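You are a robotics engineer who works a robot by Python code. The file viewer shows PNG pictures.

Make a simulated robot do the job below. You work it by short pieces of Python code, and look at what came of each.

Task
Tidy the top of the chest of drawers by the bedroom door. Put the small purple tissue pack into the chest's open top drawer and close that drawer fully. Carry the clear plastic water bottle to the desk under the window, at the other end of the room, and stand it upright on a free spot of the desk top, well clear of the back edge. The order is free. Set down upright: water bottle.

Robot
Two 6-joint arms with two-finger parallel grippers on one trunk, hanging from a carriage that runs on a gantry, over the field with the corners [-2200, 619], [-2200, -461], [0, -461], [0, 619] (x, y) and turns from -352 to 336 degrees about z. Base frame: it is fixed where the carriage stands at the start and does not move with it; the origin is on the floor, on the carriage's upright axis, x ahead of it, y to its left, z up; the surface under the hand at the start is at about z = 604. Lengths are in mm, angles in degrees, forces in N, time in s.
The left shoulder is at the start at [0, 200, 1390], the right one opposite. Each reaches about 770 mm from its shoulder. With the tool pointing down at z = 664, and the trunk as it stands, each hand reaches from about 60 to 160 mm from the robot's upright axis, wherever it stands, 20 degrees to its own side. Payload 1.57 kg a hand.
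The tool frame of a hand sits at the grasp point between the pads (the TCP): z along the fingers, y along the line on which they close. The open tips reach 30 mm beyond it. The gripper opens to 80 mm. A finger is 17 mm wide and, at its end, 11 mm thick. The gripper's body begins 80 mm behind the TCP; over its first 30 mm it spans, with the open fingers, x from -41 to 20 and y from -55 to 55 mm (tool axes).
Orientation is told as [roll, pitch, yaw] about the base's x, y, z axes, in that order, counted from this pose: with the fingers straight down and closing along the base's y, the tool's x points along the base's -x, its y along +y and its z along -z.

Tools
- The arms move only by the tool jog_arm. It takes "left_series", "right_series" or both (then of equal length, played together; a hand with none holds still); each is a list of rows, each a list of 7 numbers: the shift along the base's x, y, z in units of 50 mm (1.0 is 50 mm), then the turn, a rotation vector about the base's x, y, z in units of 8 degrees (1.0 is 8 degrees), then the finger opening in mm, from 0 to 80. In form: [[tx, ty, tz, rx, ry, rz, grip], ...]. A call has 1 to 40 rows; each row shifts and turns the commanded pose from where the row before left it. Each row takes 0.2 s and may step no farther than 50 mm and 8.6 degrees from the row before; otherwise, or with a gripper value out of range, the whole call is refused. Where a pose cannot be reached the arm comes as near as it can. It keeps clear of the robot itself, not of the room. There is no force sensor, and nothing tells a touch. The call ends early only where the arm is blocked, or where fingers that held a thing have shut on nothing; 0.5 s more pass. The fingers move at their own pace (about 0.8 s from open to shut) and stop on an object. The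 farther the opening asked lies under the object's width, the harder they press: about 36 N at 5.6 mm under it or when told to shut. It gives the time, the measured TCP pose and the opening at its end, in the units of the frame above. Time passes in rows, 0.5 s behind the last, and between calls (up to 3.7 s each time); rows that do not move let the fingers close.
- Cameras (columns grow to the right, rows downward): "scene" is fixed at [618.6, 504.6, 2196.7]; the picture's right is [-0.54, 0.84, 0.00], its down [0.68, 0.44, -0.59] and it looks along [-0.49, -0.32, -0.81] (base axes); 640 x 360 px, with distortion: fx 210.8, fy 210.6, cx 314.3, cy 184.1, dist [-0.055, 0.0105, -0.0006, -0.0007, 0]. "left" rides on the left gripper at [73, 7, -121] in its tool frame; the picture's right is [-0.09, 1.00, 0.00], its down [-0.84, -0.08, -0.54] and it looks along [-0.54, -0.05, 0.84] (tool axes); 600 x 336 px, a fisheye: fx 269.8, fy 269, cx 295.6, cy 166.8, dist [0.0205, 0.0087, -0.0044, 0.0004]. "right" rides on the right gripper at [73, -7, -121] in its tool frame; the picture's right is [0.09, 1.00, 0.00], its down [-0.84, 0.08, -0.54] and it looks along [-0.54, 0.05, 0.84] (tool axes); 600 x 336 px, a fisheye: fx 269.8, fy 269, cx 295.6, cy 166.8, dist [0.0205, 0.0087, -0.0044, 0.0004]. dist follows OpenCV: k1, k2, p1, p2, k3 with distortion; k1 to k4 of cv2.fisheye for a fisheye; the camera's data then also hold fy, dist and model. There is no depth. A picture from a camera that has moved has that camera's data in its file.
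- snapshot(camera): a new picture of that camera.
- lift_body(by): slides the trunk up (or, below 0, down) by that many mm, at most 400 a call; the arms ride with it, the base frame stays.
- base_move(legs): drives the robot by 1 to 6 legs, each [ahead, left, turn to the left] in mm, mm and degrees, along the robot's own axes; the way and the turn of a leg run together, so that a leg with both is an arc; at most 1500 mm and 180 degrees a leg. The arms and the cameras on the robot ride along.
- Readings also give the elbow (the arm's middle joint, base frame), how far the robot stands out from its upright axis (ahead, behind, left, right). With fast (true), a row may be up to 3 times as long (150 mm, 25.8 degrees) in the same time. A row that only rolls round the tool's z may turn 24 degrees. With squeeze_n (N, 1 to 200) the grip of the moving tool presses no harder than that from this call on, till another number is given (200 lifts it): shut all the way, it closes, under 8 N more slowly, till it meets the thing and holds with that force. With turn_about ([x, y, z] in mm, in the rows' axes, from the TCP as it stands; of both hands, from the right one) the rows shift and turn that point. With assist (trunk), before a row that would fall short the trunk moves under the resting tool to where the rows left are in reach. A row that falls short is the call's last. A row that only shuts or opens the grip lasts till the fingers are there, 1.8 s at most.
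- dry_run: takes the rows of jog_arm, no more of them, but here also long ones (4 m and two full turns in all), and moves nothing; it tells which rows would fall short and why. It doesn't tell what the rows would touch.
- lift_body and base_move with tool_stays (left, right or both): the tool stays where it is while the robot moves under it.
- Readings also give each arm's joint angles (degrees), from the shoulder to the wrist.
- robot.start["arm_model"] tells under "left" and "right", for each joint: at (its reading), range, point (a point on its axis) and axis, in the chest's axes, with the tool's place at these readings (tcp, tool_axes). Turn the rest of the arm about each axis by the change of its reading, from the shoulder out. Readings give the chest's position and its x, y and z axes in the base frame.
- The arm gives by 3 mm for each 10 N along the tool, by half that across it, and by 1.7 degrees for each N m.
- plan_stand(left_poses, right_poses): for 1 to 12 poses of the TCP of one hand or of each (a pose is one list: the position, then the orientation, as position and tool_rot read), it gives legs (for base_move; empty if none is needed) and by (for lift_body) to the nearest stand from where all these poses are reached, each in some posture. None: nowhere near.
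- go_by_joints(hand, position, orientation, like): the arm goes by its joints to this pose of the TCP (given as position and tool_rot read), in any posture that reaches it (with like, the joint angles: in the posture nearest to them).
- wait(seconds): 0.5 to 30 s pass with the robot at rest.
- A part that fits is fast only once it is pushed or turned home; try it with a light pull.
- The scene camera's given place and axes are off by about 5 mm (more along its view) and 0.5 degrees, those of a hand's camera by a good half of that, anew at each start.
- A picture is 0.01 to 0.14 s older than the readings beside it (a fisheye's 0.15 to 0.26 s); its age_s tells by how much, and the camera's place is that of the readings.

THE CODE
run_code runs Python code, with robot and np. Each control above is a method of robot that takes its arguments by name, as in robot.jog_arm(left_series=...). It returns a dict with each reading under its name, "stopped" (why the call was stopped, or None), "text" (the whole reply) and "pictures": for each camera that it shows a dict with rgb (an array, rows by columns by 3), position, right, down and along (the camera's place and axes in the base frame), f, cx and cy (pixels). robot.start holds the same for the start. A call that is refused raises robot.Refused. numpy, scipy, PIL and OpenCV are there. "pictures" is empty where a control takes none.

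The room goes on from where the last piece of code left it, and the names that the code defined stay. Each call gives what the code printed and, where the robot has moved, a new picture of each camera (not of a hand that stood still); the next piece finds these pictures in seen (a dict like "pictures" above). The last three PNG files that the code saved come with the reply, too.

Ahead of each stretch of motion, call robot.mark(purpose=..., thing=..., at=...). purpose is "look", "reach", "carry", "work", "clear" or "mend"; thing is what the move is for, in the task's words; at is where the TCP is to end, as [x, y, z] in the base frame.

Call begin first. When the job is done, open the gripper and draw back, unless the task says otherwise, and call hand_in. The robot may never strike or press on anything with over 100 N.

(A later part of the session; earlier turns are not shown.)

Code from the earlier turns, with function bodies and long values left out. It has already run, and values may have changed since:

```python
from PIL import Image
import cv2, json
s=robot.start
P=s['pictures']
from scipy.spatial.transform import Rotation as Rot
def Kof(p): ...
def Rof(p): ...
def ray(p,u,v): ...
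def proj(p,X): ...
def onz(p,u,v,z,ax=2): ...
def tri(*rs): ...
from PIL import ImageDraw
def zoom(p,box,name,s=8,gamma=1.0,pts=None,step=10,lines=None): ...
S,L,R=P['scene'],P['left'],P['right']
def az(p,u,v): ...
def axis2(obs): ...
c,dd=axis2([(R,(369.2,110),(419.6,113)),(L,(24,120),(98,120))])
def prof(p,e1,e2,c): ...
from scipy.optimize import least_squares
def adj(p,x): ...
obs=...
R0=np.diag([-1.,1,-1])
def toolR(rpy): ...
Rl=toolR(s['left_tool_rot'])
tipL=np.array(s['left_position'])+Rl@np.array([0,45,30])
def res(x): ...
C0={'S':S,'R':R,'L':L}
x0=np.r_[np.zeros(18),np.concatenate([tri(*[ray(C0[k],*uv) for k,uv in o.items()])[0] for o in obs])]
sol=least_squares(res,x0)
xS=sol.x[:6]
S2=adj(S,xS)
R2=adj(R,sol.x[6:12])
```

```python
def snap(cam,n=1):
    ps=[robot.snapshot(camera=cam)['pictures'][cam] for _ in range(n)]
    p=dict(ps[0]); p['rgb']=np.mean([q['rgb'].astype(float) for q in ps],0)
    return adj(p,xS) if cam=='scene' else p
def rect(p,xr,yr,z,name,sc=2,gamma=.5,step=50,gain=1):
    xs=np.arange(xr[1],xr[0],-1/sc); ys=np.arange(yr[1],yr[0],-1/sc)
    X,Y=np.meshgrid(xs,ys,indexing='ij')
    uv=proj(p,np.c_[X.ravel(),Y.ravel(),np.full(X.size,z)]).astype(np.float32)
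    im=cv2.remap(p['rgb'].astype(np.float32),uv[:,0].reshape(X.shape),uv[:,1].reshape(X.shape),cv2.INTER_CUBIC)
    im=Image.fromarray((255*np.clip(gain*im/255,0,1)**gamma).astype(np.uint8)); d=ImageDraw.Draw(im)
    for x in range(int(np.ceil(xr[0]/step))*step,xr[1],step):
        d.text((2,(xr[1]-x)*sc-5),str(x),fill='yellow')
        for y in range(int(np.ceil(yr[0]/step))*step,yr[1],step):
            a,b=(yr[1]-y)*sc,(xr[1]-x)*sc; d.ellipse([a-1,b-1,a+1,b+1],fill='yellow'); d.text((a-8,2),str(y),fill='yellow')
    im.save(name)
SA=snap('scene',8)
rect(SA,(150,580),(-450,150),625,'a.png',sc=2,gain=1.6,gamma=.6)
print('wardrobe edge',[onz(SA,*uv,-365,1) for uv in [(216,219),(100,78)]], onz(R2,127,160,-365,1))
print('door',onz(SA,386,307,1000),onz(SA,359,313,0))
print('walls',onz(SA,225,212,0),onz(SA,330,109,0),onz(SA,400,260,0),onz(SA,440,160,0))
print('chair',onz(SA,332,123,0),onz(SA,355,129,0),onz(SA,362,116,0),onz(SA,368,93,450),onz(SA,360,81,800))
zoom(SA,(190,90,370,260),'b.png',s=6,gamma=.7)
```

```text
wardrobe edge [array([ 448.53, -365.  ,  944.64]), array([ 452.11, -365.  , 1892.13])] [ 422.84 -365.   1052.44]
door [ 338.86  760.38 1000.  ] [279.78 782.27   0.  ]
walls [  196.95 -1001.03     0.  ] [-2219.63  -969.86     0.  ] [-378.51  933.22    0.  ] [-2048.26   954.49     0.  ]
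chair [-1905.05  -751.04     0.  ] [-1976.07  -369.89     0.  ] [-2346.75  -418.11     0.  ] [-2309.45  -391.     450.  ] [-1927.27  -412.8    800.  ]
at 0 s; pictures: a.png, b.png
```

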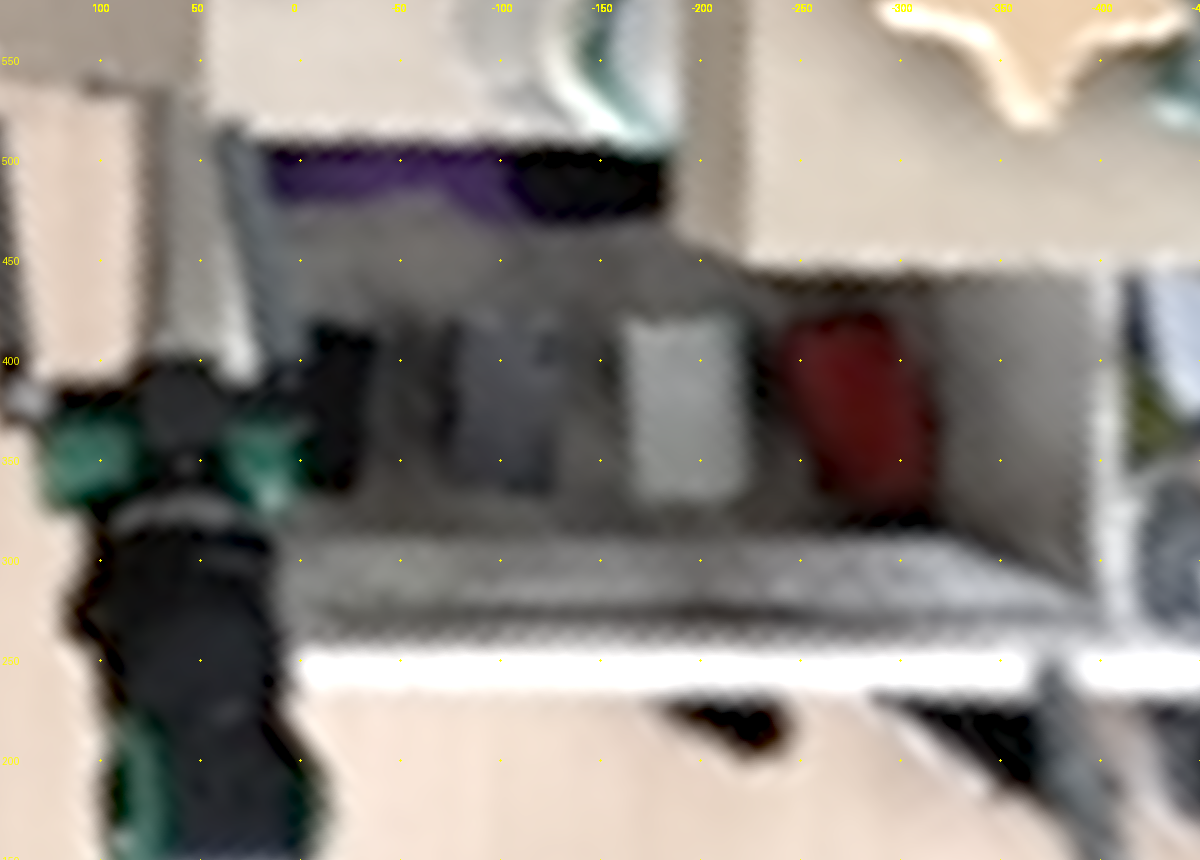

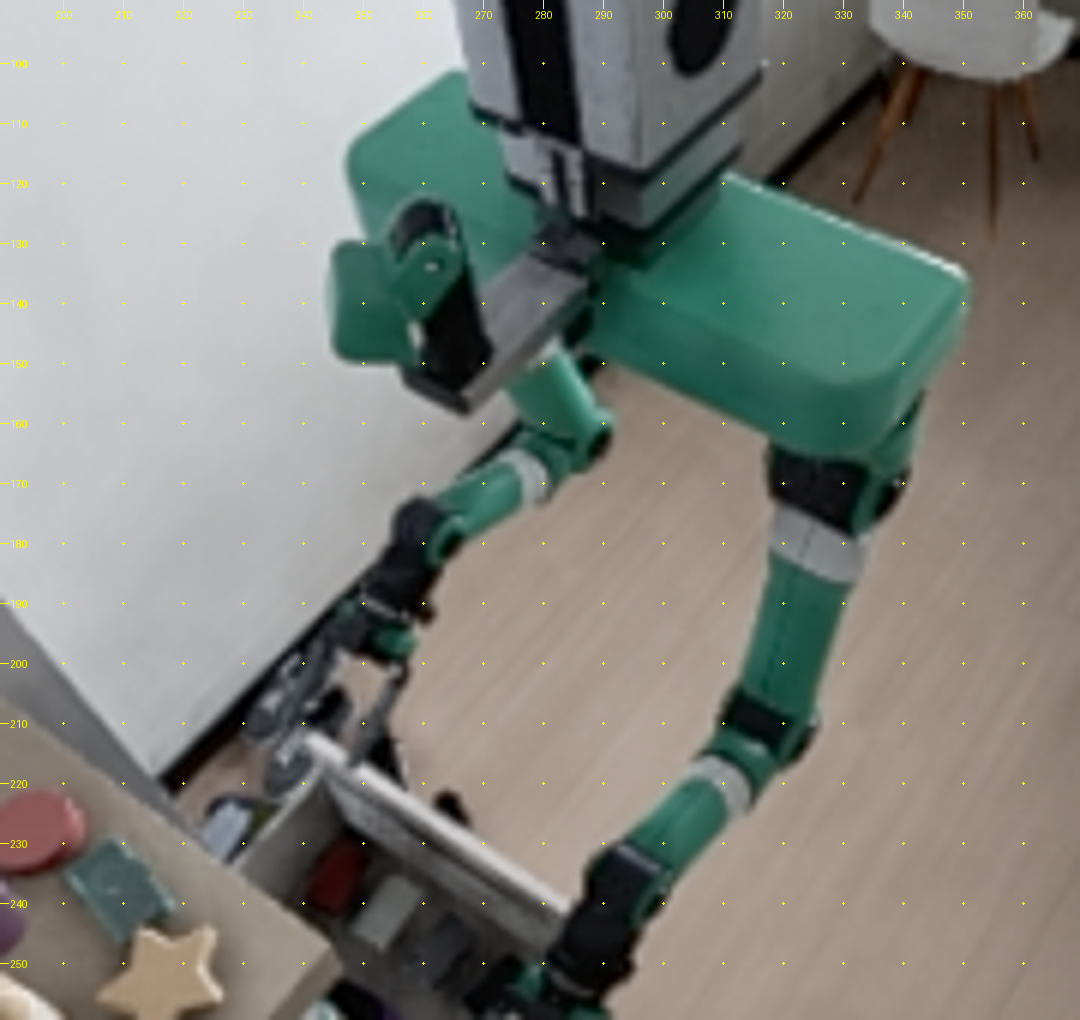

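```python
AM=s['arm_model']; st=dict(s)
def fk(h,q,pts=False):
    m=AM[h]; Rm=np.eye(3); t=np.zeros(3); out=[]
    for i in range(7):
        p=np.array(m['point'][i]); out.append(Rm@p+t)
        if i==2: continue
        a=np.array(m['axis'][i]); Ri=Rot.from_rotvec(a/np.linalg.norm(a)*np.radians(q[i]-m['at'][i])).as_matrix()
        t=t+Rm@(p-Ri@p); Rm=Rm@Ri
    r=(Rm@np.array(m['tcp'])+t, Rm@np.array(m['tool_axes']).T)
    return r+(np.array(out),) if pts else r
def ik(h,pos,rpy,base,q0=None):
    bx,by,hd,bz=base; Rb=Rot.from_euler('z',hd,degrees=True).as_matrix()
    p=Rb.T@(np.array(pos,float)-[bx,by,bz]); Rt=Rb.T@toolR(rpy)
    if q0 is None:
        w=p-225*Rt[:,2]-np.array(AM[h]['point'][1]); a=np.degrees(np.arctan2(w[1],w[0]))
        q0=[a if h=='left' else -a,15,0,70,0,-40,0]
    def f(x):
        q=np.insert(x,2,0); a,b=fk(h,q); return np.r_[a-p,200*Rot.from_matrix(b@Rt.T).as_rotvec()]
    lo=[-200,-100,15,-200,-120,-250];hi=[200,150,170,200,130,250]
    r=least_squares(f,np.clip(np.delete(np.array(q0,float),2),np.array(lo)+.1,np.array(hi)-.1),bounds=(lo,hi)); q=np.insert(r.x,2,0)
    rg=np.array(AM[h]['range']); mg=np.delete(np.minimum(q-rg[:,0],rg[:,1]-q),2).min()
    return q.round(0),round(mg,1),round(float(np.linalg.norm(r.fun)),1)
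def path(h,wps,n,start=None,ease=True):
    # smooth path through waypoints (pos,rpy), eased timing
    from scipy.interpolate import PchipInterpolator
    p0,r0=start if start else (st[h+'_position'],st[h+'_tool_rot'])
    Ps=np.array([p0]+[w[0] for w in wps],float); Es=np.array([r0]+[w[1] for w in wps],float)
    Es[:,2]=np.degrees(np.unwrap(np.radians(Es[:,2])))
    Rs=Rot.from_euler('xyz',Es,degrees=True)
    d=[max(np.linalg.norm(Ps[i+1]-Ps[i]),np.degrees((Rs[i+1]*Rs[i].inv()).magnitude())*5,1e-3) for i in range(len(wps))]
    u=np.r_[0,np.cumsum(d)]/sum(d); t=np.linspace(0,1,n+1)
    if ease:
        v=np.minimum(1,np.minimum(t[1:]-.5/n,1-t[1:]+.5/n)/.3); v=np.sin(v*np.pi/2); t=np.r_[0,np.cumsum(v)]/v.sum()
    return PchipInterpolator(u,Ps)(t),PchipInterpolator(u,Es)(t)
def rows(h,wps,n,g,start=None,ease=True):
    Pp,Ee=path(h,wps,n,start,ease); Rr=Rot.from_euler('xyz',Ee,degrees=True)
    gs=np.full(n,g) if np.isscalar(g) else g
    o=[list(map(float,np.r_[(Pp[i+1]-Pp[i])/50,np.degrees((Rr[i+1]*Rr[i].inv()).as_rotvec())/8,gs[i]])) for i in range(n)]
    a=np.array(o); print(h,'max step',np.linalg.norm(a[:,:3],axis=1).max()*50,np.linalg.norm(a[:,3:6],axis=1).max()*8)
    return o
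def do(r):
    global st
    st={**st,**r}; print(r['text']); return r
B0=(0,0,0,1390)
print('cap',ik('right',(573,-38,1069),(0,-72,16),B0))
print('carry',ik('right',(360,-150,1100),(0,-72,8),B0))
for B in [B0,(0,20,-20,1390),(0,40,-40,1390),(0,60,-60,1390)]:
    print(B,ik('left',(550,130,970),(0,-55,5),B))
B1=(0,60,-60,1390)
for ph in (20,25,30,35):
  for z in (834,880):
    print(ph,z,ik('left',(643,66,z),(0,-ph,10),B1))
for bz in (1390,1340,1290):
  for z in (880,760,680,636):
    print(bz,z,ik('left',(450,-70,z),(0,-30,-90),(0,60,-60,bz)))
rr=rows('right',[((485,-63,1075),(0,-72,16))],9,80)
print(robot.dry_run(right_series=rr)['text'])
```

```text
cap (array([-16.,  22.,   0.,  80.,   1., -30.,  -1.]), np.float64(24.8), 0.0)
carry (array([ -8., -21.,   0., 137.,   1., -44.,  -0.]), np.float64(9.8), 0.0)
(0, 0, 0, 1390) (array([-13.,  21.,   0.,  72., -22., -42.,  28.]), np.float64(13.1), 0.0)
(0, 20, -20, 1390) (array([  3.,   8.,   0.,  91., -24., -49.,  30.]), np.float64(6.0), 0.0)
(0, 40, -40, 1390) (array([ 22.,  -4.,   0., 105., -25., -51.,  30.]), np.float64(3.6), 0.0)
(0, 60, -60, 1390) (array([ 47., -14.,   0., 114., -20., -49.,  24.]), np.float64(6.0), 0.0)
20 834 (array([ 45.,  35.,   0.,  34., -11., -51.,  31.]), np.float64(3.8), 0.0)
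20 880 (array([ 45.,  29.,   0.,  57.,  -9., -68.,  27.]), np.float64(-12.9), 0.0)
25 834 (array([ 44.,  30.,   0.,  42., -14., -50.,  33.]), np.float64(5.2), 0.0)
25 880 (array([ 44.,  25.,   0.,  62., -12., -65.,  29.]), np.float64(-9.7), 0.0)
30 834 (array([ 42.,  26.,   0.,  46., -19., -47.,  37.]), np.float64(8.4), 0.0)
30 880 (array([ 42.,  22.,   0.,  65., -15., -61.,  32.]), np.float64(-5.6), 0.0)
35 834 (array([ 41.,  23.,   0.,  48., -24., -43.,  42.]), np.float64(12.5), 0.0)
35 880 (array([ 41.,  19.,   0.,  67., -19., -56.,  35.]), np.float64(-0.9), 0.0)
1390 880 (array([ 37.,   6.,   0.,  88.,  28., -82., -68.]), np.float64(-27.2), 0.0)
1390 760 (array([ 37.,  17.,   0.,  40.,  37., -51., -89.]), np.float64(4.3), 0.0)
1390 680 (array([  34.,   23.,    0.,   15.,   49.,  -29., -104.]), np.float64(13.0), 48.0)
1390 636 (array([  32.,   21.,    0.,   15.,   50.,  -24., -104.]), np.float64(13.0), 83.7)
1340 880 (array([ 37.,   6.,   0., 100.,  27., -93., -62.]), np.float64(-37.9), 0.0)
1340 760 (array([ 37.,   9.,   0.,  66.,  30., -66., -77.]), np.float64(-11.0), 0.0)
1340 680 (array([  36.,   26.,    0.,   15.,   47.,  -37., -103.]), np.float64(13.0), 10.0)
1340 636 (array([  34.,   23.,    0.,   15.,   49.,  -30., -104.]), np.float64(13.0), 43.3)
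1290 880 (array([  37.,    8.,    0.,  109.,   28., -103.,  -57.]), np.float64(-48.3), 0.0)
1290 760 (array([ 37.,   6.,   0.,  83.,  28., -78., -70.]), np.float64(-22.8), 0.0)
1290 680 (array([ 37.,  13.,   0.,  53.,  33., -58., -83.]), np.float64(-2.7), 0.0)
1290 636 (array([  37.,   27.,    0.,   15.,   47.,  -38., -103.]), np.float64(13.0), 5.7)
right max step 30.43027238492373 3.035061183872945
every row is in reach
at 0 s; pictures: scene
```

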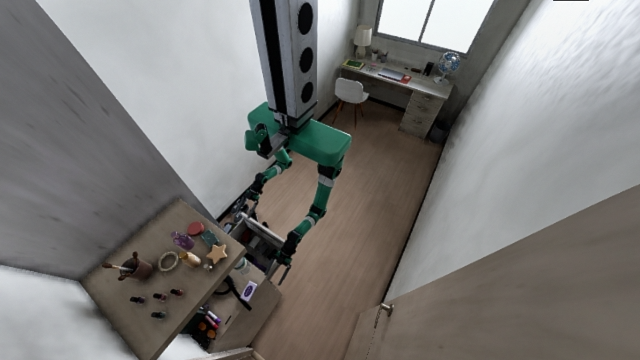

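```python
robot.mark(purpose='reach',thing='clear plastic water bottle',at=[573,-38,1069])
r=do(robot.jog_arm(right_series=rr))
RA=snap('right',3)
zoom(RA,(180,60,420,260),'a.png',s=5,gamma=.7,pts=[(573,-38,1080),(573,-38,1058)])
```

```text
time_s: 2.4
left_position: [520.6, 199.0, 1040.2]
left_tool_rot: [0.0, -57.4, 0.0]
left_opening: 80.2
left_joint angles: [0.0, 12.8, 0.0, 99.6, 0.0, -55.0, 0.0]
left_elbow: [100.2, 202.7, 1101.4]
right_position: [483.0, -62.7, 1072.8]
right_tool_rot: [0.1, -71.9, 16.0]
right_opening: 80.1
right_joint angles: [-15.6, 4.5, 0.0, 106.2, 0.6, -38.7, -0.6]
right_elbow: [54.4, -182.0, 1091.1]
right joints allow a turn about the tool's z of: [170.0, -170.0]
trunk travel left (down, up): [-549.0, 87.0]
robot x, y, heading: [2.2, -2.1, 0.2]
stands out: [550.0, 94.0, 263.0, 277.0]
chest position: [0.7, -0.0, 1389.5]
chest axes: [[1.0, 0.0, 0.0], [0.0, 1.0, -0.0001], [0.0, 0.0001, 1.0]]
at 2 s; pictures: scene, right, a.png
```

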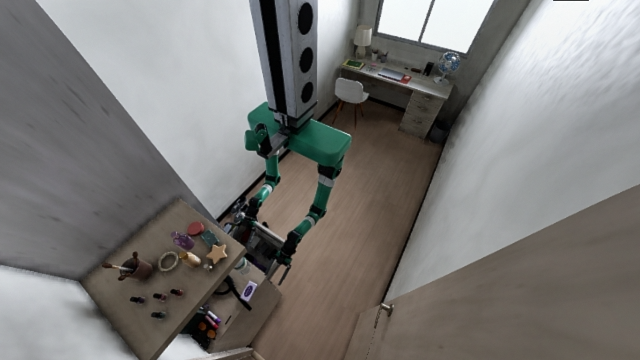

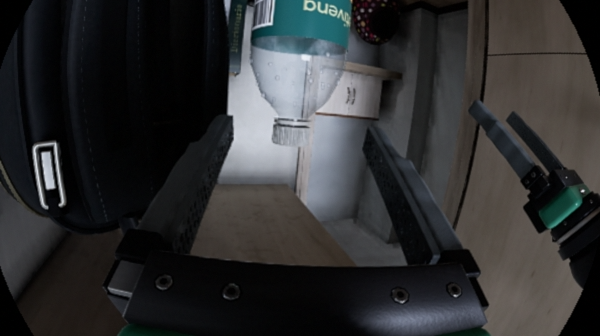

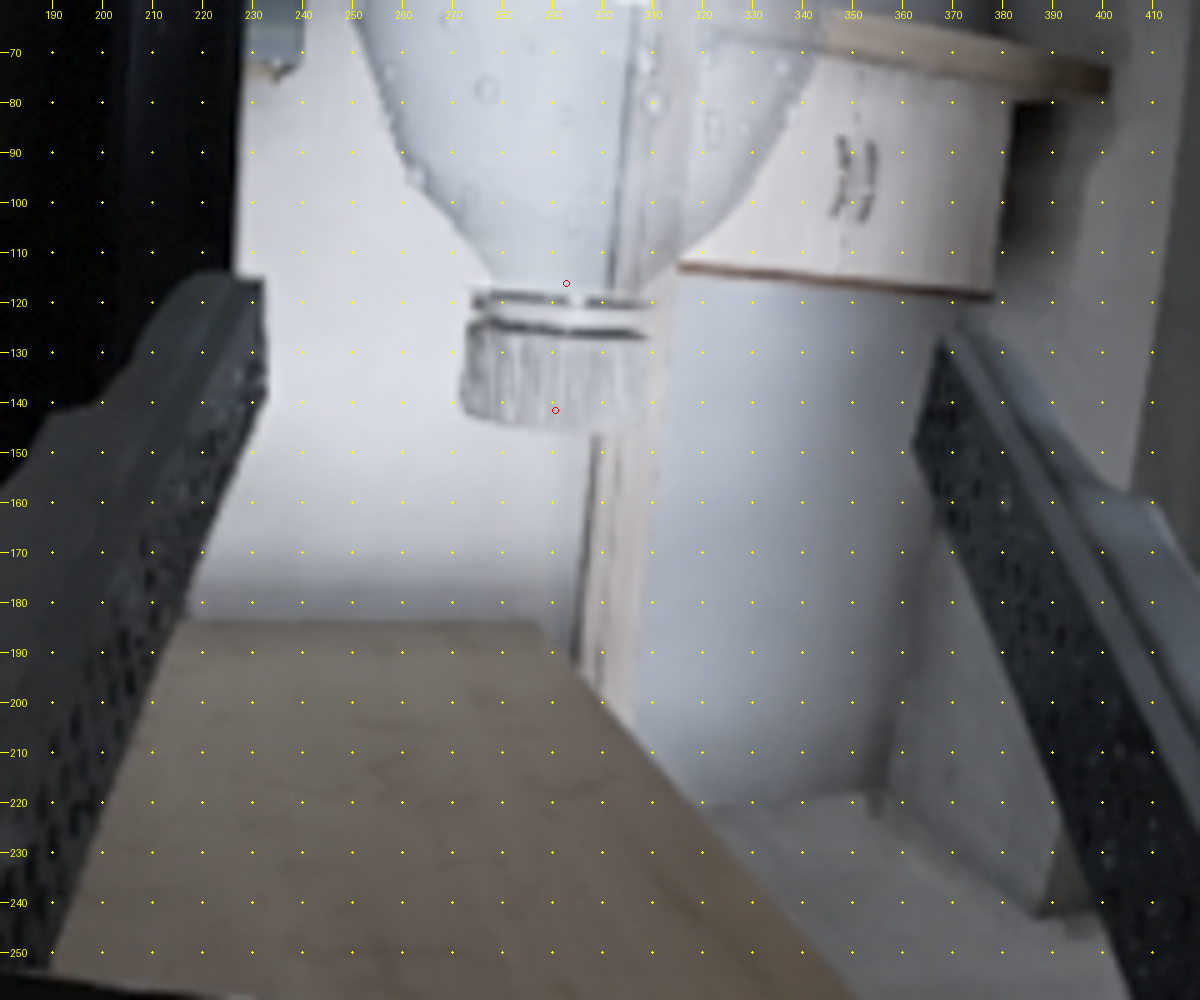

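```python
print(tri(ray(RA,290,142.5),ray(L,66.5,219.5)))
rr=rows('right',[((573,-38.5,1071),(0,-72,16))],6,[76,70,64,58,54,50],start=((483.8,-62.7,1073.5),(0,-72,16)))
rr+=[[0,0,0,0,0,0,0]]
r=do(robot.jog_arm(right_series=rr))
RB=snap('right',2)
zoom(RB,(150,0,450,260),'a.png',s=4,gamma=.7,pts=[(573,-38,1080),(573,-38,1058)])
```

```text
(array([ 572.8,  -38.6, 1080.3]), [0.6, 0.6])
right max step 19.354522555510954 0.0
time_s: 4.6
left_position: [520.7, 199.0, 1040.3]
left_tool_rot: [0.0, -57.4, 0.0]
left_opening: 80.2
left_joint angles: [0.0, 12.9, 0.0, 99.6, 0.0, -55.0, 0.0]
left_elbow: [100.2, 202.7, 1101.4]
right_position: [573.6, -37.2, 1073.4]
right_tool_rot: [0.1, -71.9, 16.3]
right_opening: 30.2
right_joint angles: [-15.5, 22.1, 0.0, 80.9, 1.1, -31.1, -1.2]
right_elbow: [140.4, -161.4, 1121.3]
right joints allow a turn about the tool's z of: [170.0, -170.0]
trunk travel left (down, up): [-549.0, 87.0]
robot x, y, heading: [2.2, -2.1, 0.2]
stands out: [610.0, 94.0, 263.0, 277.0]
chest position: [0.7, 0.1, 1389.6]
chest axes: [[1.0, 0.0, 0.0], [0.0, 1.0, 0.0], [0.0, 0.0, 1.0]]
at 5 s; pictures: scene, right, a.png
```

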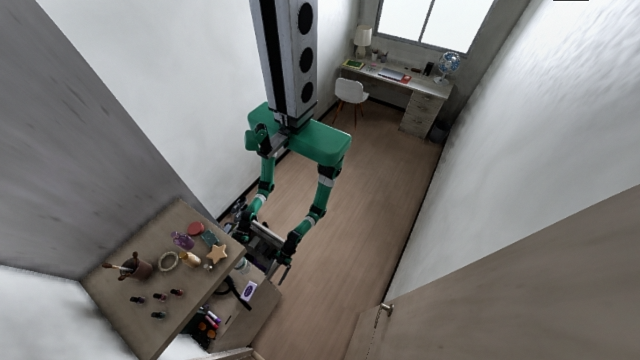

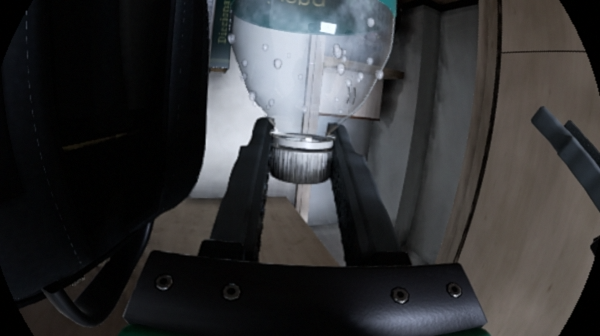

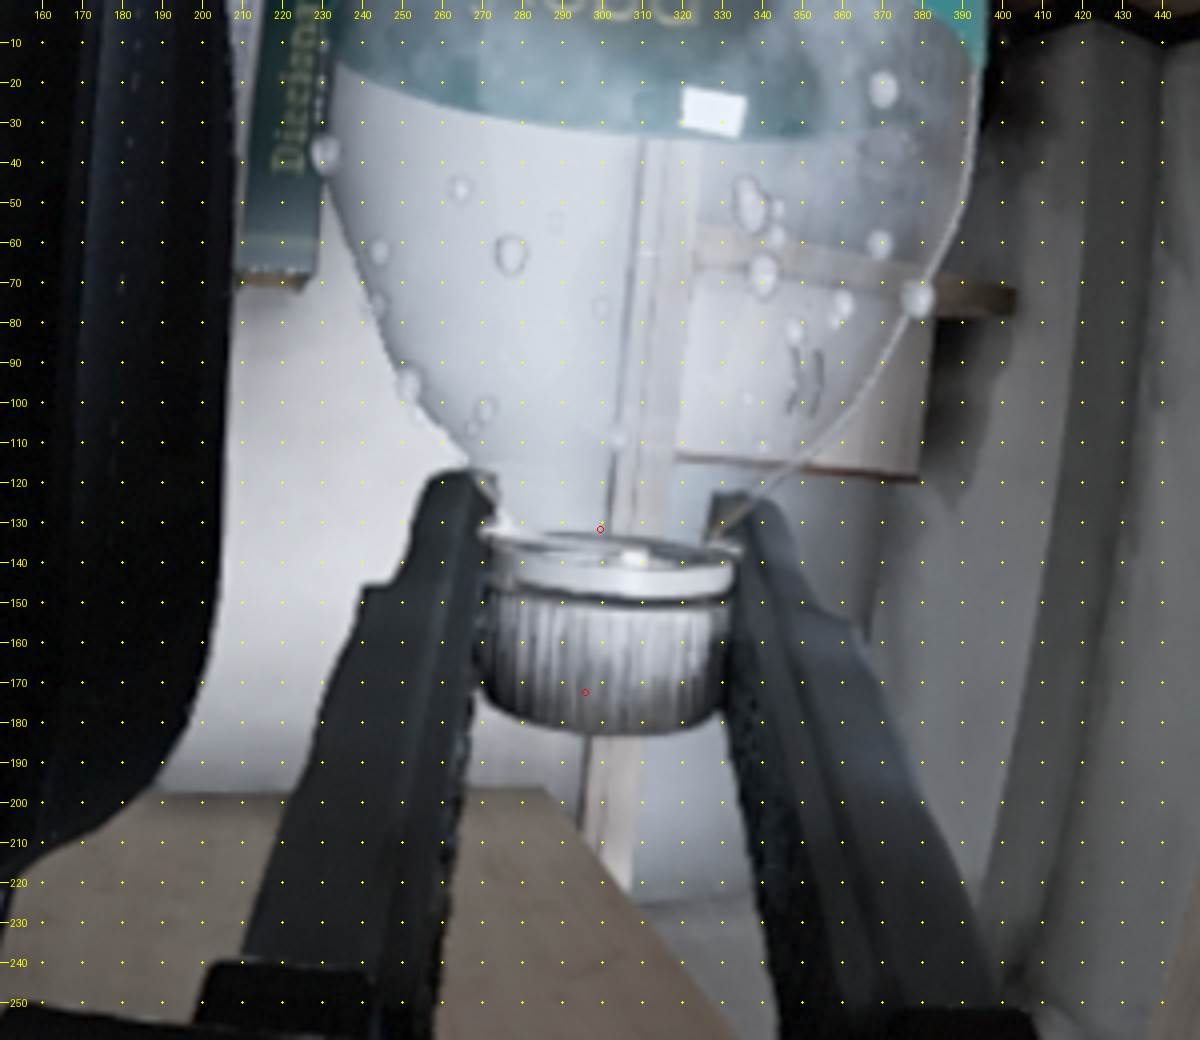

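```python
graspR=dict(st)
for hd in (-50,-65,-80):
  for sy in (130,200,270):
    by=sy-200*np.cos(np.radians(hd)); B=(0,by,hd,1390)
    ph=35
    ps=[((555,125,950),(0,-55,5)),((625,64,860),(0,-ph-3,10)),((641,65,832),(0,-ph,10)),((630,63,852),(0,-ph,10)),((520,30,852),(0,-ph,-15)),((450,-30,835),(0,-ph,-55)),((450,-90,790),(0,-ph,-90)),((450,-90,760),(0,-ph,-90)),((450,-90,735),(0,-ph,-90))]
    o=[ik('left',p,e,B) for p,e in ps]
    print(hd,sy,round(by),[(float(a[1]),a[2]) for a in o], ik('left',*ps[0],(0,by/2,hd/2,1390))[1],ik('left',*ps[0],B0)[1])
```

```text
-50 130 1 [(12.4, 0.0), (8.2, 0.0), (17.2, 0.0), (8.1, 0.0), (3.9, 0.0), (-2.3, 0.0), (-4.4, 0.0), (10.5, 0.8), (13.0, 17.9)] 10.9 18.5
-50 200 71 [(6.0, 0.0), (7.4, 0.0), (13.0, 0.5), (8.6, 0.0), (3.4, 0.0), (4.0, 0.0), (7.2, 0.0), (13.0, 14.4), (13.0, 32.0)] 8.6 18.5
-50 270 141 [(-1.6, 0.0), (12.1, 0.0), (13.0, 21.8), (13.0, 4.8), (3.0, 0.0), (8.7, 0.0), (13.0, 15.9), (13.0, 36.1), (13.0, 53.9)] 6.3 18.5
-65 130 45 [(12.9, 0.0), (5.1, 0.0), (11.6, 0.0), (4.4, 0.0), (3.8, 0.0), (-1.2, 0.0), (-6.0, 0.0), (3.1, 0.0), (13.0, 6.2)] 9.0 18.5
-65 200 115 [(4.7, 0.0), (3.0, 0.0), (11.7, 0.0), (3.3, 0.0), (2.1, 0.0), (4.7, 0.0), (3.9, 0.0), (13.0, 2.2), (13.0, 20.2)] 6.2 18.5
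-65 270 185 [(-4.5, 0.0), (3.8, 0.0), (13.0, 6.5), (6.3, 0.0), (0.5, 0.0), (8.3, 0.0), (13.0, 3.6), (13.0, 24.2), (13.0, 42.4)] 3.4 18.5
-80 130 95 [(13.4, 0.0), (3.7, 0.0), (9.4, 0.0), (2.8, 0.0), (3.9, 0.0), (-0.3, 0.0), (-6.3, 0.0), (2.0, 0.0), (13.3, 0.0)] 7.1 18.5
-80 200 165 [(3.9, 0.0), (1.0, 0.0), (8.5, 0.0), (1.1, 0.0), (1.5, 0.0), (5.4, 0.0), (3.2, 0.0), (14.1, 0.0), (13.0, 14.0)] 3.8 18.5
-80 270 235 [(-6.2, 0.0), (0.8, 0.0), (14.4, 0.0), (2.4, 0.0), (-0.8, 0.0), (8.2, 0.0), (16.9, 0.0), (13.0, 17.9), (13.0, 36.3)] 0.7 18.5
at 5 s; pictures: none, as the robot has not moved
```

```python
rr=rows('right',[((570,-38.5,1094),(0,-72,16)),((470,-60,1104),(0,-72,16)),((370,-135,1105),(0,-72,10))],14,0,start=((573,-38,1072),(0,-72,16)))
ll=rows('left',[((555,125,950),(0,-55,5))],14,80)
d=robot.dry_run(right_series=rr,left_series=ll); print(d['text'])
if 'every row' in d['text']:
    robot.mark(purpose='carry',thing='clear plastic water bottle',at=[370,-135,1105])
    r=do(robot.jog_arm(right_series=rr,left_series=ll))
    LA=snap('left',3)
    zoom(LA,(100,0,400,200),'a.png',s=4,gamma=.8,pts=[(703,103.8,822),(711.9,51.5,822),(602.6,86.3,822),(659,69.5,822)])
```

```text
right max step 28.438912937036136 1.3655272122638107
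left max step 11.085270696774002 0.5052564606658533
every row is in reach
time_s: 7.8
left_position: [555.3, 126.7, 949.4]
left_tool_rot: [-0.1, -55.3, 5.4]
left_opening: 80.2
left_joint angles: [-13.7, 22.8, 0.0, 64.1, -26.7, -36.1, 33.2]
left_elbow: [144.2, 163.2, 1125.5]
right_position: [369.0, -134.6, 1104.5]
right_tool_rot: [0.8, -72.0, 9.2]
right_opening: 29.9
right_joint angles: [-9.5, -17.9, 0.0, 136.6, 0.7, -46.7, -0.4]
right_elbow: [-59.7, -207.0, 1091.4]
left joints allow a turn about the tool's z of: [200.0, -140.0]
right joints allow a turn about the tool's z of: [170.0, -170.0]
trunk travel left (down, up): [-549.0, 87.0]
robot x, y, heading: [2.2, -2.1, 0.2]
stands out: [588.0, 127.0, 276.0, 272.0]
chest position: [0.6, 0.1, 1389.5]
chest axes: [[1.0, 0.0, -0.0001], [0.0, 1.0, 0.0], [0.0001, 0.0, 1.0]]
at 8 s; pictures: scene, right, left, a.png
```

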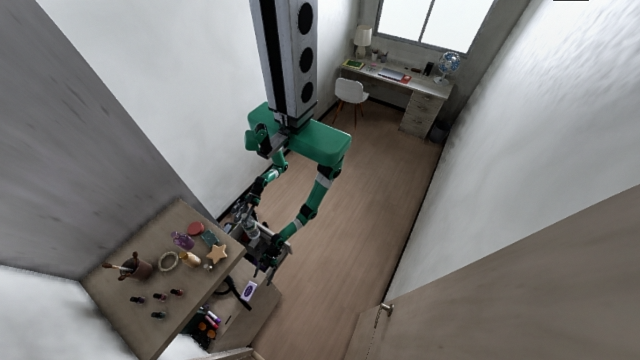

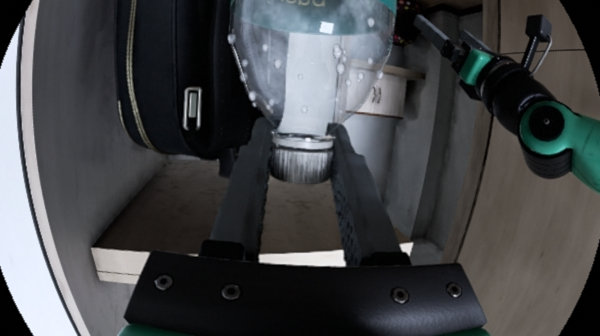

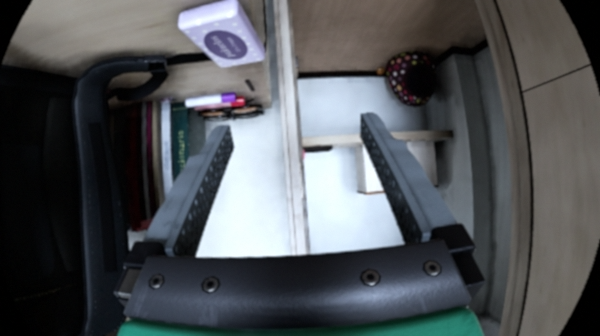

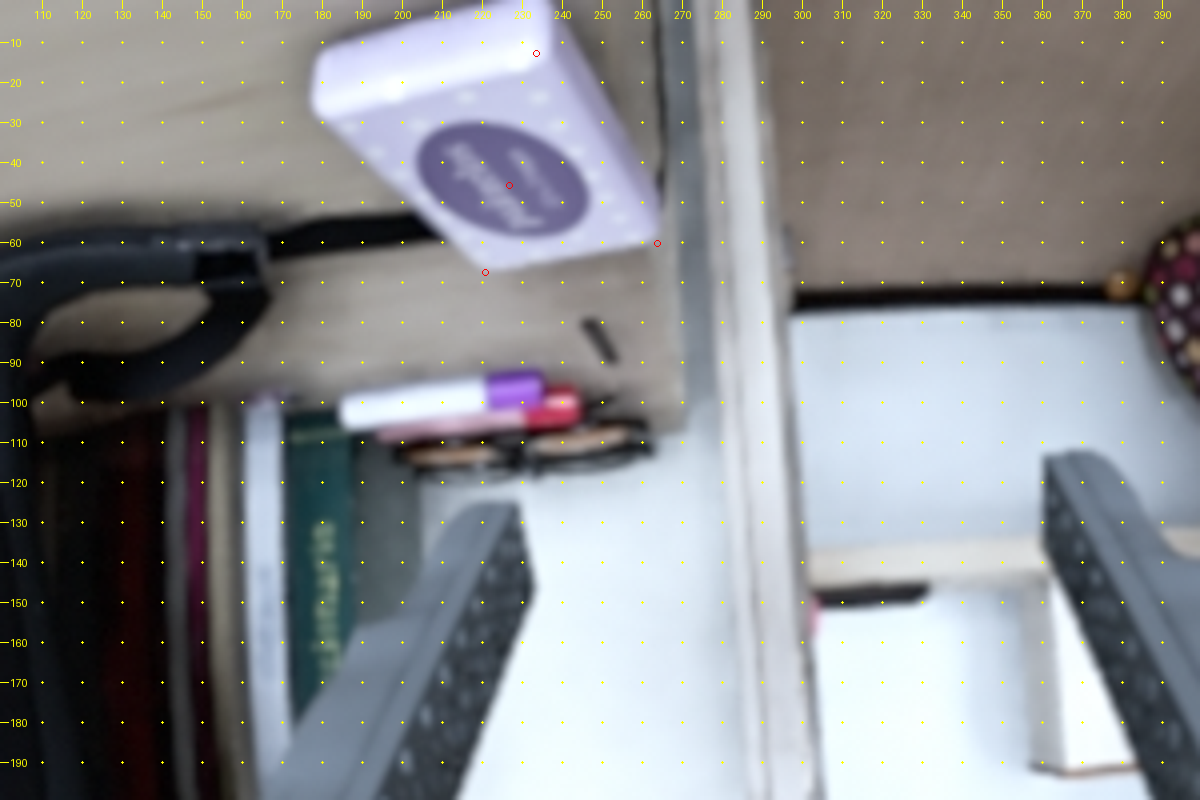

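```python
print('oval',tri(ray(LA,225,44),ray(R2,426,68.7),ray(S2,247.8,290.8)))
print([onz(LA,*uv,820) for uv in [(264,60),(219,67.5),(177.5,27),(237,11)]], onz(LA,180,12,800))
def leg(dx,dy,dth,hd):
    a=np.radians(hd+dth/2); k=np.sinc(np.radians(dth/2)/np.pi)
    return [float((dx*np.cos(a)+dy*np.sin(a))/k),float((-dx*np.sin(a)+dy*np.cos(a))/k),float(dth)]
robot.mark(purpose='reach',thing='small purple tissue pack',at=[641,65,832])
r=do(robot.base_move(legs=[leg(-3,105,-65,0)],tool_stays='left'))
```

```text
oval (array([658.8,  68.7, 821.2]), [1.5, 1.3, 0.8])
[array([706.16, 103.85, 820.  ]), array([715.09,  48.29, 820.  ]), array([614.22,  33.33, 820.  ]), array([603.28,  88.93, 820.  ])] [618.93  32.31 800.  ]
time_s: 22.4
left_position: [555.3, 122.9, 949.5]
left_tool_rot: [-0.2, -55.1, 4.8]
left_opening: 80.2
left_joint angles: [42.7, -11.9, 0.0, 108.0, -30.1, -48.3, 37.6]
left_elbow: [153.0, 198.6, 1086.6]
right_position: [28.2, -286.9, 1105.8]
right_tool_rot: [-0.6, -71.9, -54.9]
right_opening: 29.9
right_joint angles: [-9.6, -17.8, 0.0, 136.6, 0.4, -46.9, -0.6]
right_elbow: [-216.8, 74.4, 1094.3]
trunk travel left (down, up): [-549.0, 87.0]
robot x, y, heading: [-0.2, 107.6, -65.4]
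stands out: [405.0, 127.0, 558.0, 272.0]
chest position: [-1.4, 105.5, 1391.8]
chest axes: [[0.4173, -0.9088, 0.0], [0.9088, 0.4173, 0.0], [0.0, 0.0, 1.0]]
at 22 s; pictures: scene, right
```

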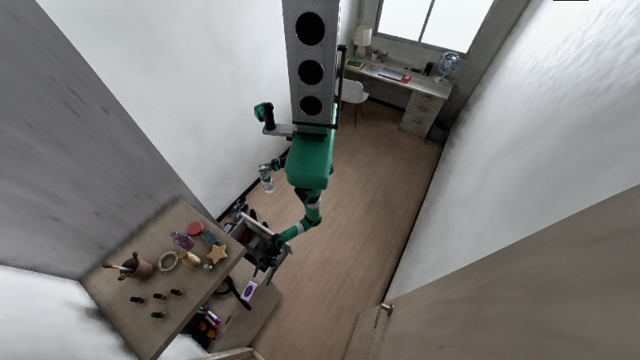

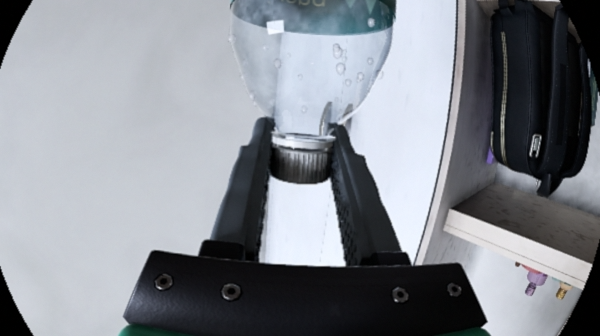

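```python
ll=rows('left',[((622,68,872),(0,-41,8.4)),((646.5,66.7,833),(0,-35,8.4))],10,80)
ll+=[[0,0,0,0,0,0,0]]
d=robot.dry_run(left_series=ll); print(d['text'])
if 'every row' in d['text']:
    robot.mark(purpose='reach',thing='small purple tissue pack',at=[646.5,66.7,833])
    r=do(robot.jog_arm(left_series=ll,squeeze_n=15))
    LB=snap('left',3)
    zoom(LB,(150,0,450,220),'a.png',s=4,gamma=.8)
    SB=snap('scene',6); rect(SB,(150,580),(-450,150),625,'b.png',sc=2,gain=1.6,gamma=.6)
```

```text
left max step 21.475380487609865 2.6173462149763655
every row is in reach
time_s: 29.8
left_position: [647.8, 67.9, 835.9]
left_tool_rot: [-1.0, -34.9, 8.7]
left_opening: 58.8
left_joint angles: [43.4, 24.3, 0.0, 46.7, -24.2, -42.2, 44.2]
left_elbow: [322.6, 130.1, 1129.1]
right_position: [28.6, -287.1, 1105.8]
right_tool_rot: [-0.5, -71.9, -54.9]
right_opening: 29.9
right_joint angles: [-9.6, -17.8, 0.0, 136.6, 0.4, -46.9, -0.6]
right_elbow: [-216.8, 74.4, 1094.3]
left joints allow a turn about the tool's z of: [220.0, -120.0]
trunk travel left (down, up): [-549.0, 87.0]
robot x, y, heading: [-0.2, 107.5, -65.4]
stands out: [404.0, 127.0, 608.0, 272.0]
chest position: [-1.5, 105.9, 1391.9]
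chest axes: [[0.4175, -0.9087, -0.0007], [0.9087, 0.4175, 0.0002], [0.0001, -0.0007, 1.0]]
at 32 s; pictures: scene, left, a.png, b.png
```

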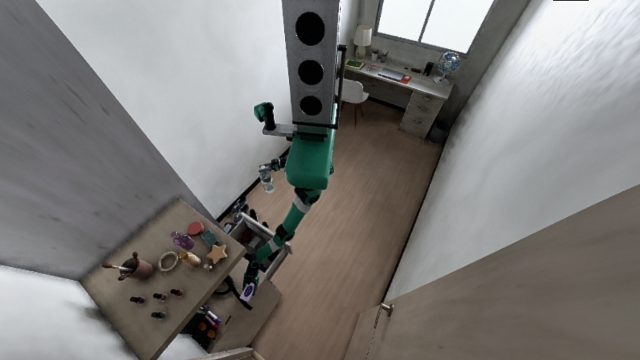

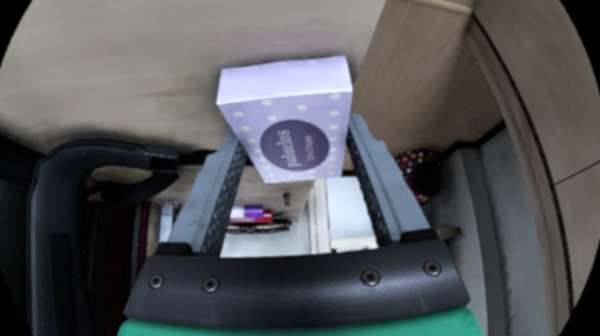

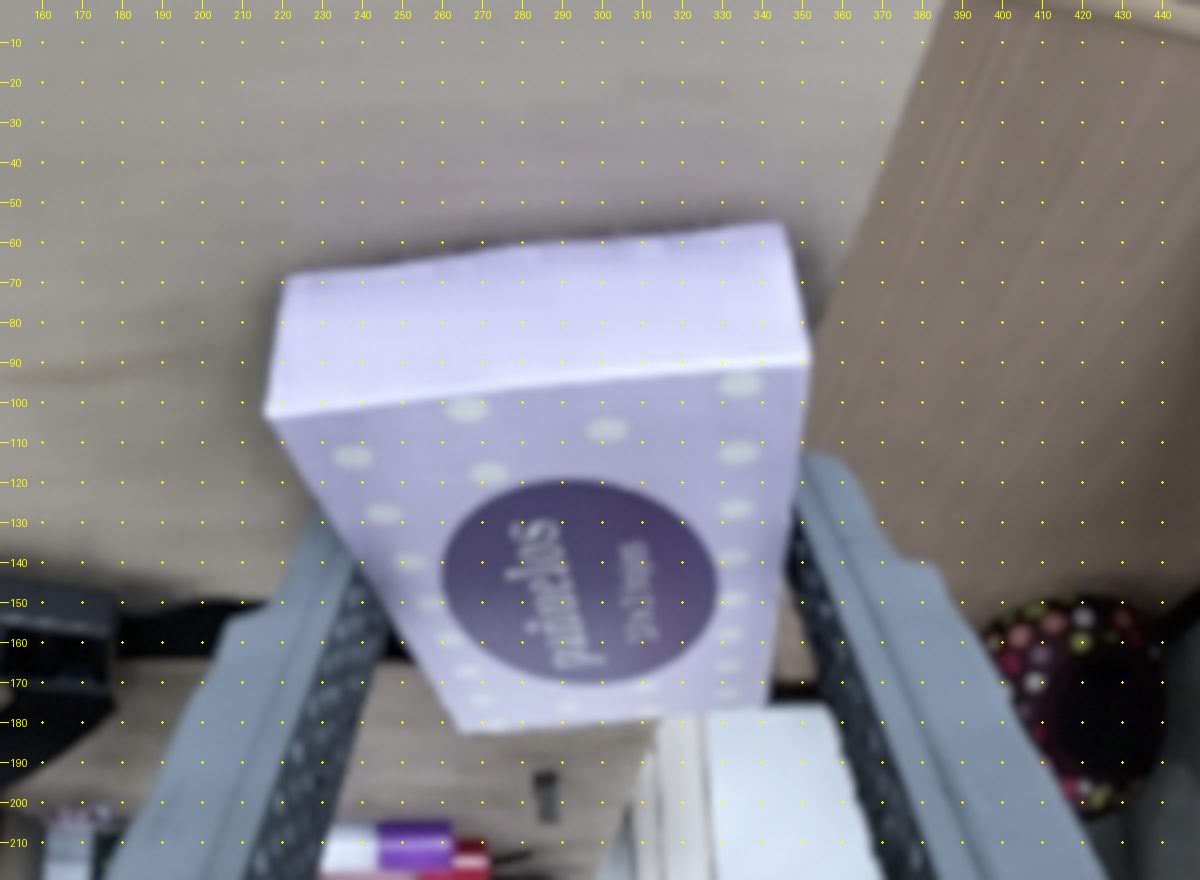

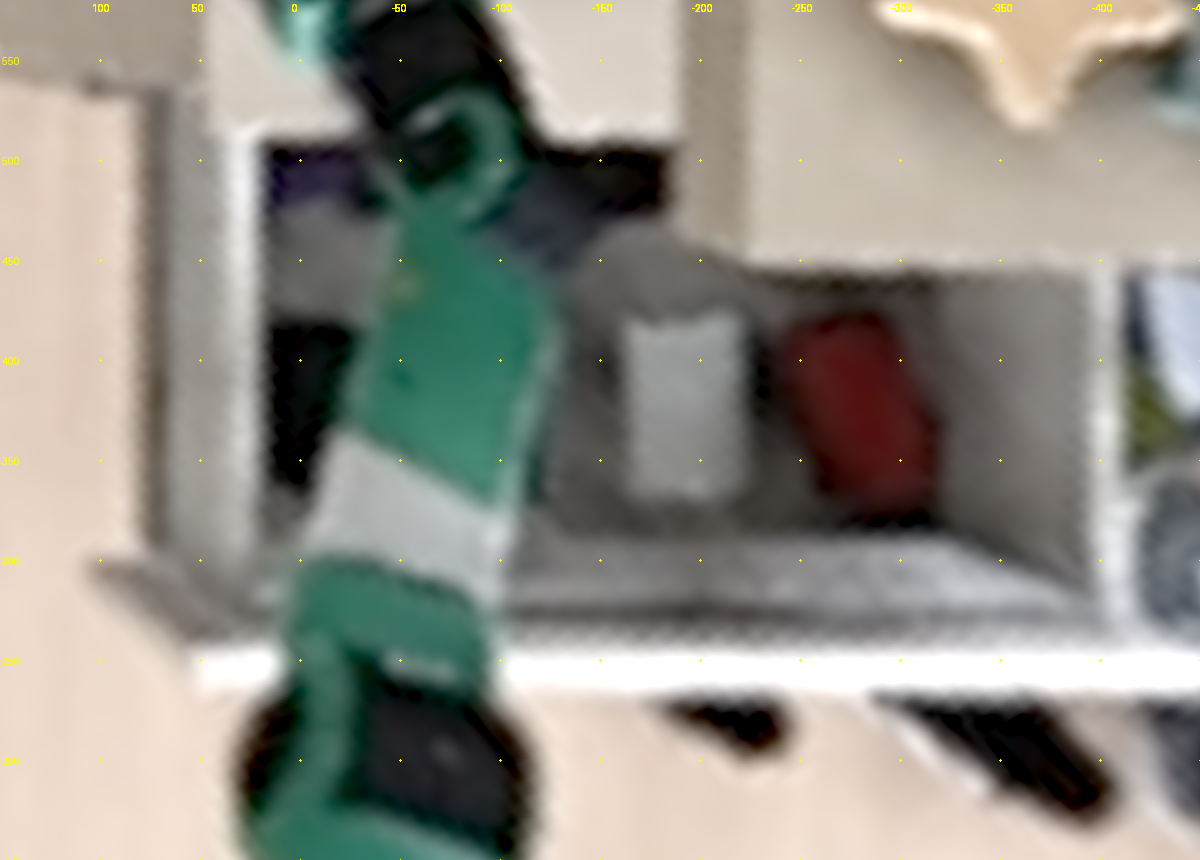

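```python
graspL=dict(st)
print([onz(LB,*uv,821) for uv in [(216,103),(352,89),(341,175.5),(264.5,182)]],[onz(LB,*uv,800) for uv in [(221,68),(345,55)]])
ll=rows('left',[((636,65,855),(0,-36,8.4)),((520,30,854),(0,-36,-15)),((455,-25,838),(0,-35,-55)),((448,-70,790),(0,-35,-90))],19,0)
d=robot.dry_run(left_series=ll); print(d['text'])
if 'every row' in d['text']:
    robot.mark(purpose='carry',thing='small purple tissue pack',at=[448,-90,645])
    r=do(robot.jog_arm(left_series=ll))
    LC=snap('left',4)
    zoom(LC,(0,0,600,336),'a.png',s=3,gamma=.6,step=20)
    SC=snap('scene',6); rect(SC,(150,580),(-450,150),625,'b.png',sc=2,gain=1.6,gamma=.6)
```

```text
[array([618.44,  31.09, 821.  ]), array([607.67,  91.01, 821.  ]), array([714.41, 109.93, 821.  ]), array([727.66,  49.33, 821.  ])] [array([617.49,  31.19, 800.  ]), array([607.53,  90.85, 800.  ])]
left max step 38.83829688191667 8.300525109222528
every row is in reach
time_s: 38.6
left_position: [446.7, -70.7, 786.7]
left_tool_rot: [0.8, -35.3, -90.1]
left_opening: 5.6
left_joint angles: [39.1, 11.9, 0.0, 53.2, 39.2, -54.1, -84.2]
left_elbow: [266.7, 147.6, 1098.2]
right_position: [28.5, -287.6, 1106.0]
right_tool_rot: [-0.5, -71.9, -54.9]
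right_opening: 29.9
right_joint angles: [-9.6, -17.8, 0.0, 136.6, 0.4, -46.9, -0.6]
right_elbow: [-216.8, 74.4, 1094.3]
left joints allow a turn about the tool's z of: [80.0, -250.0]
trunk travel left (down, up): [-549.0, 87.0]
robot x, y, heading: [-0.2, 107.5, -65.4]
stands out: [404.0, 127.0, 438.0, 272.0]
chest position: [-1.5, 105.6, 1391.8]
chest axes: [[0.4174, -0.9087, -0.0003], [0.9087, 0.4174, -0.0001], [0.0002, -0.0002, 1.0]]
at 41 s; pictures: scene, left, a.png, b.png
```

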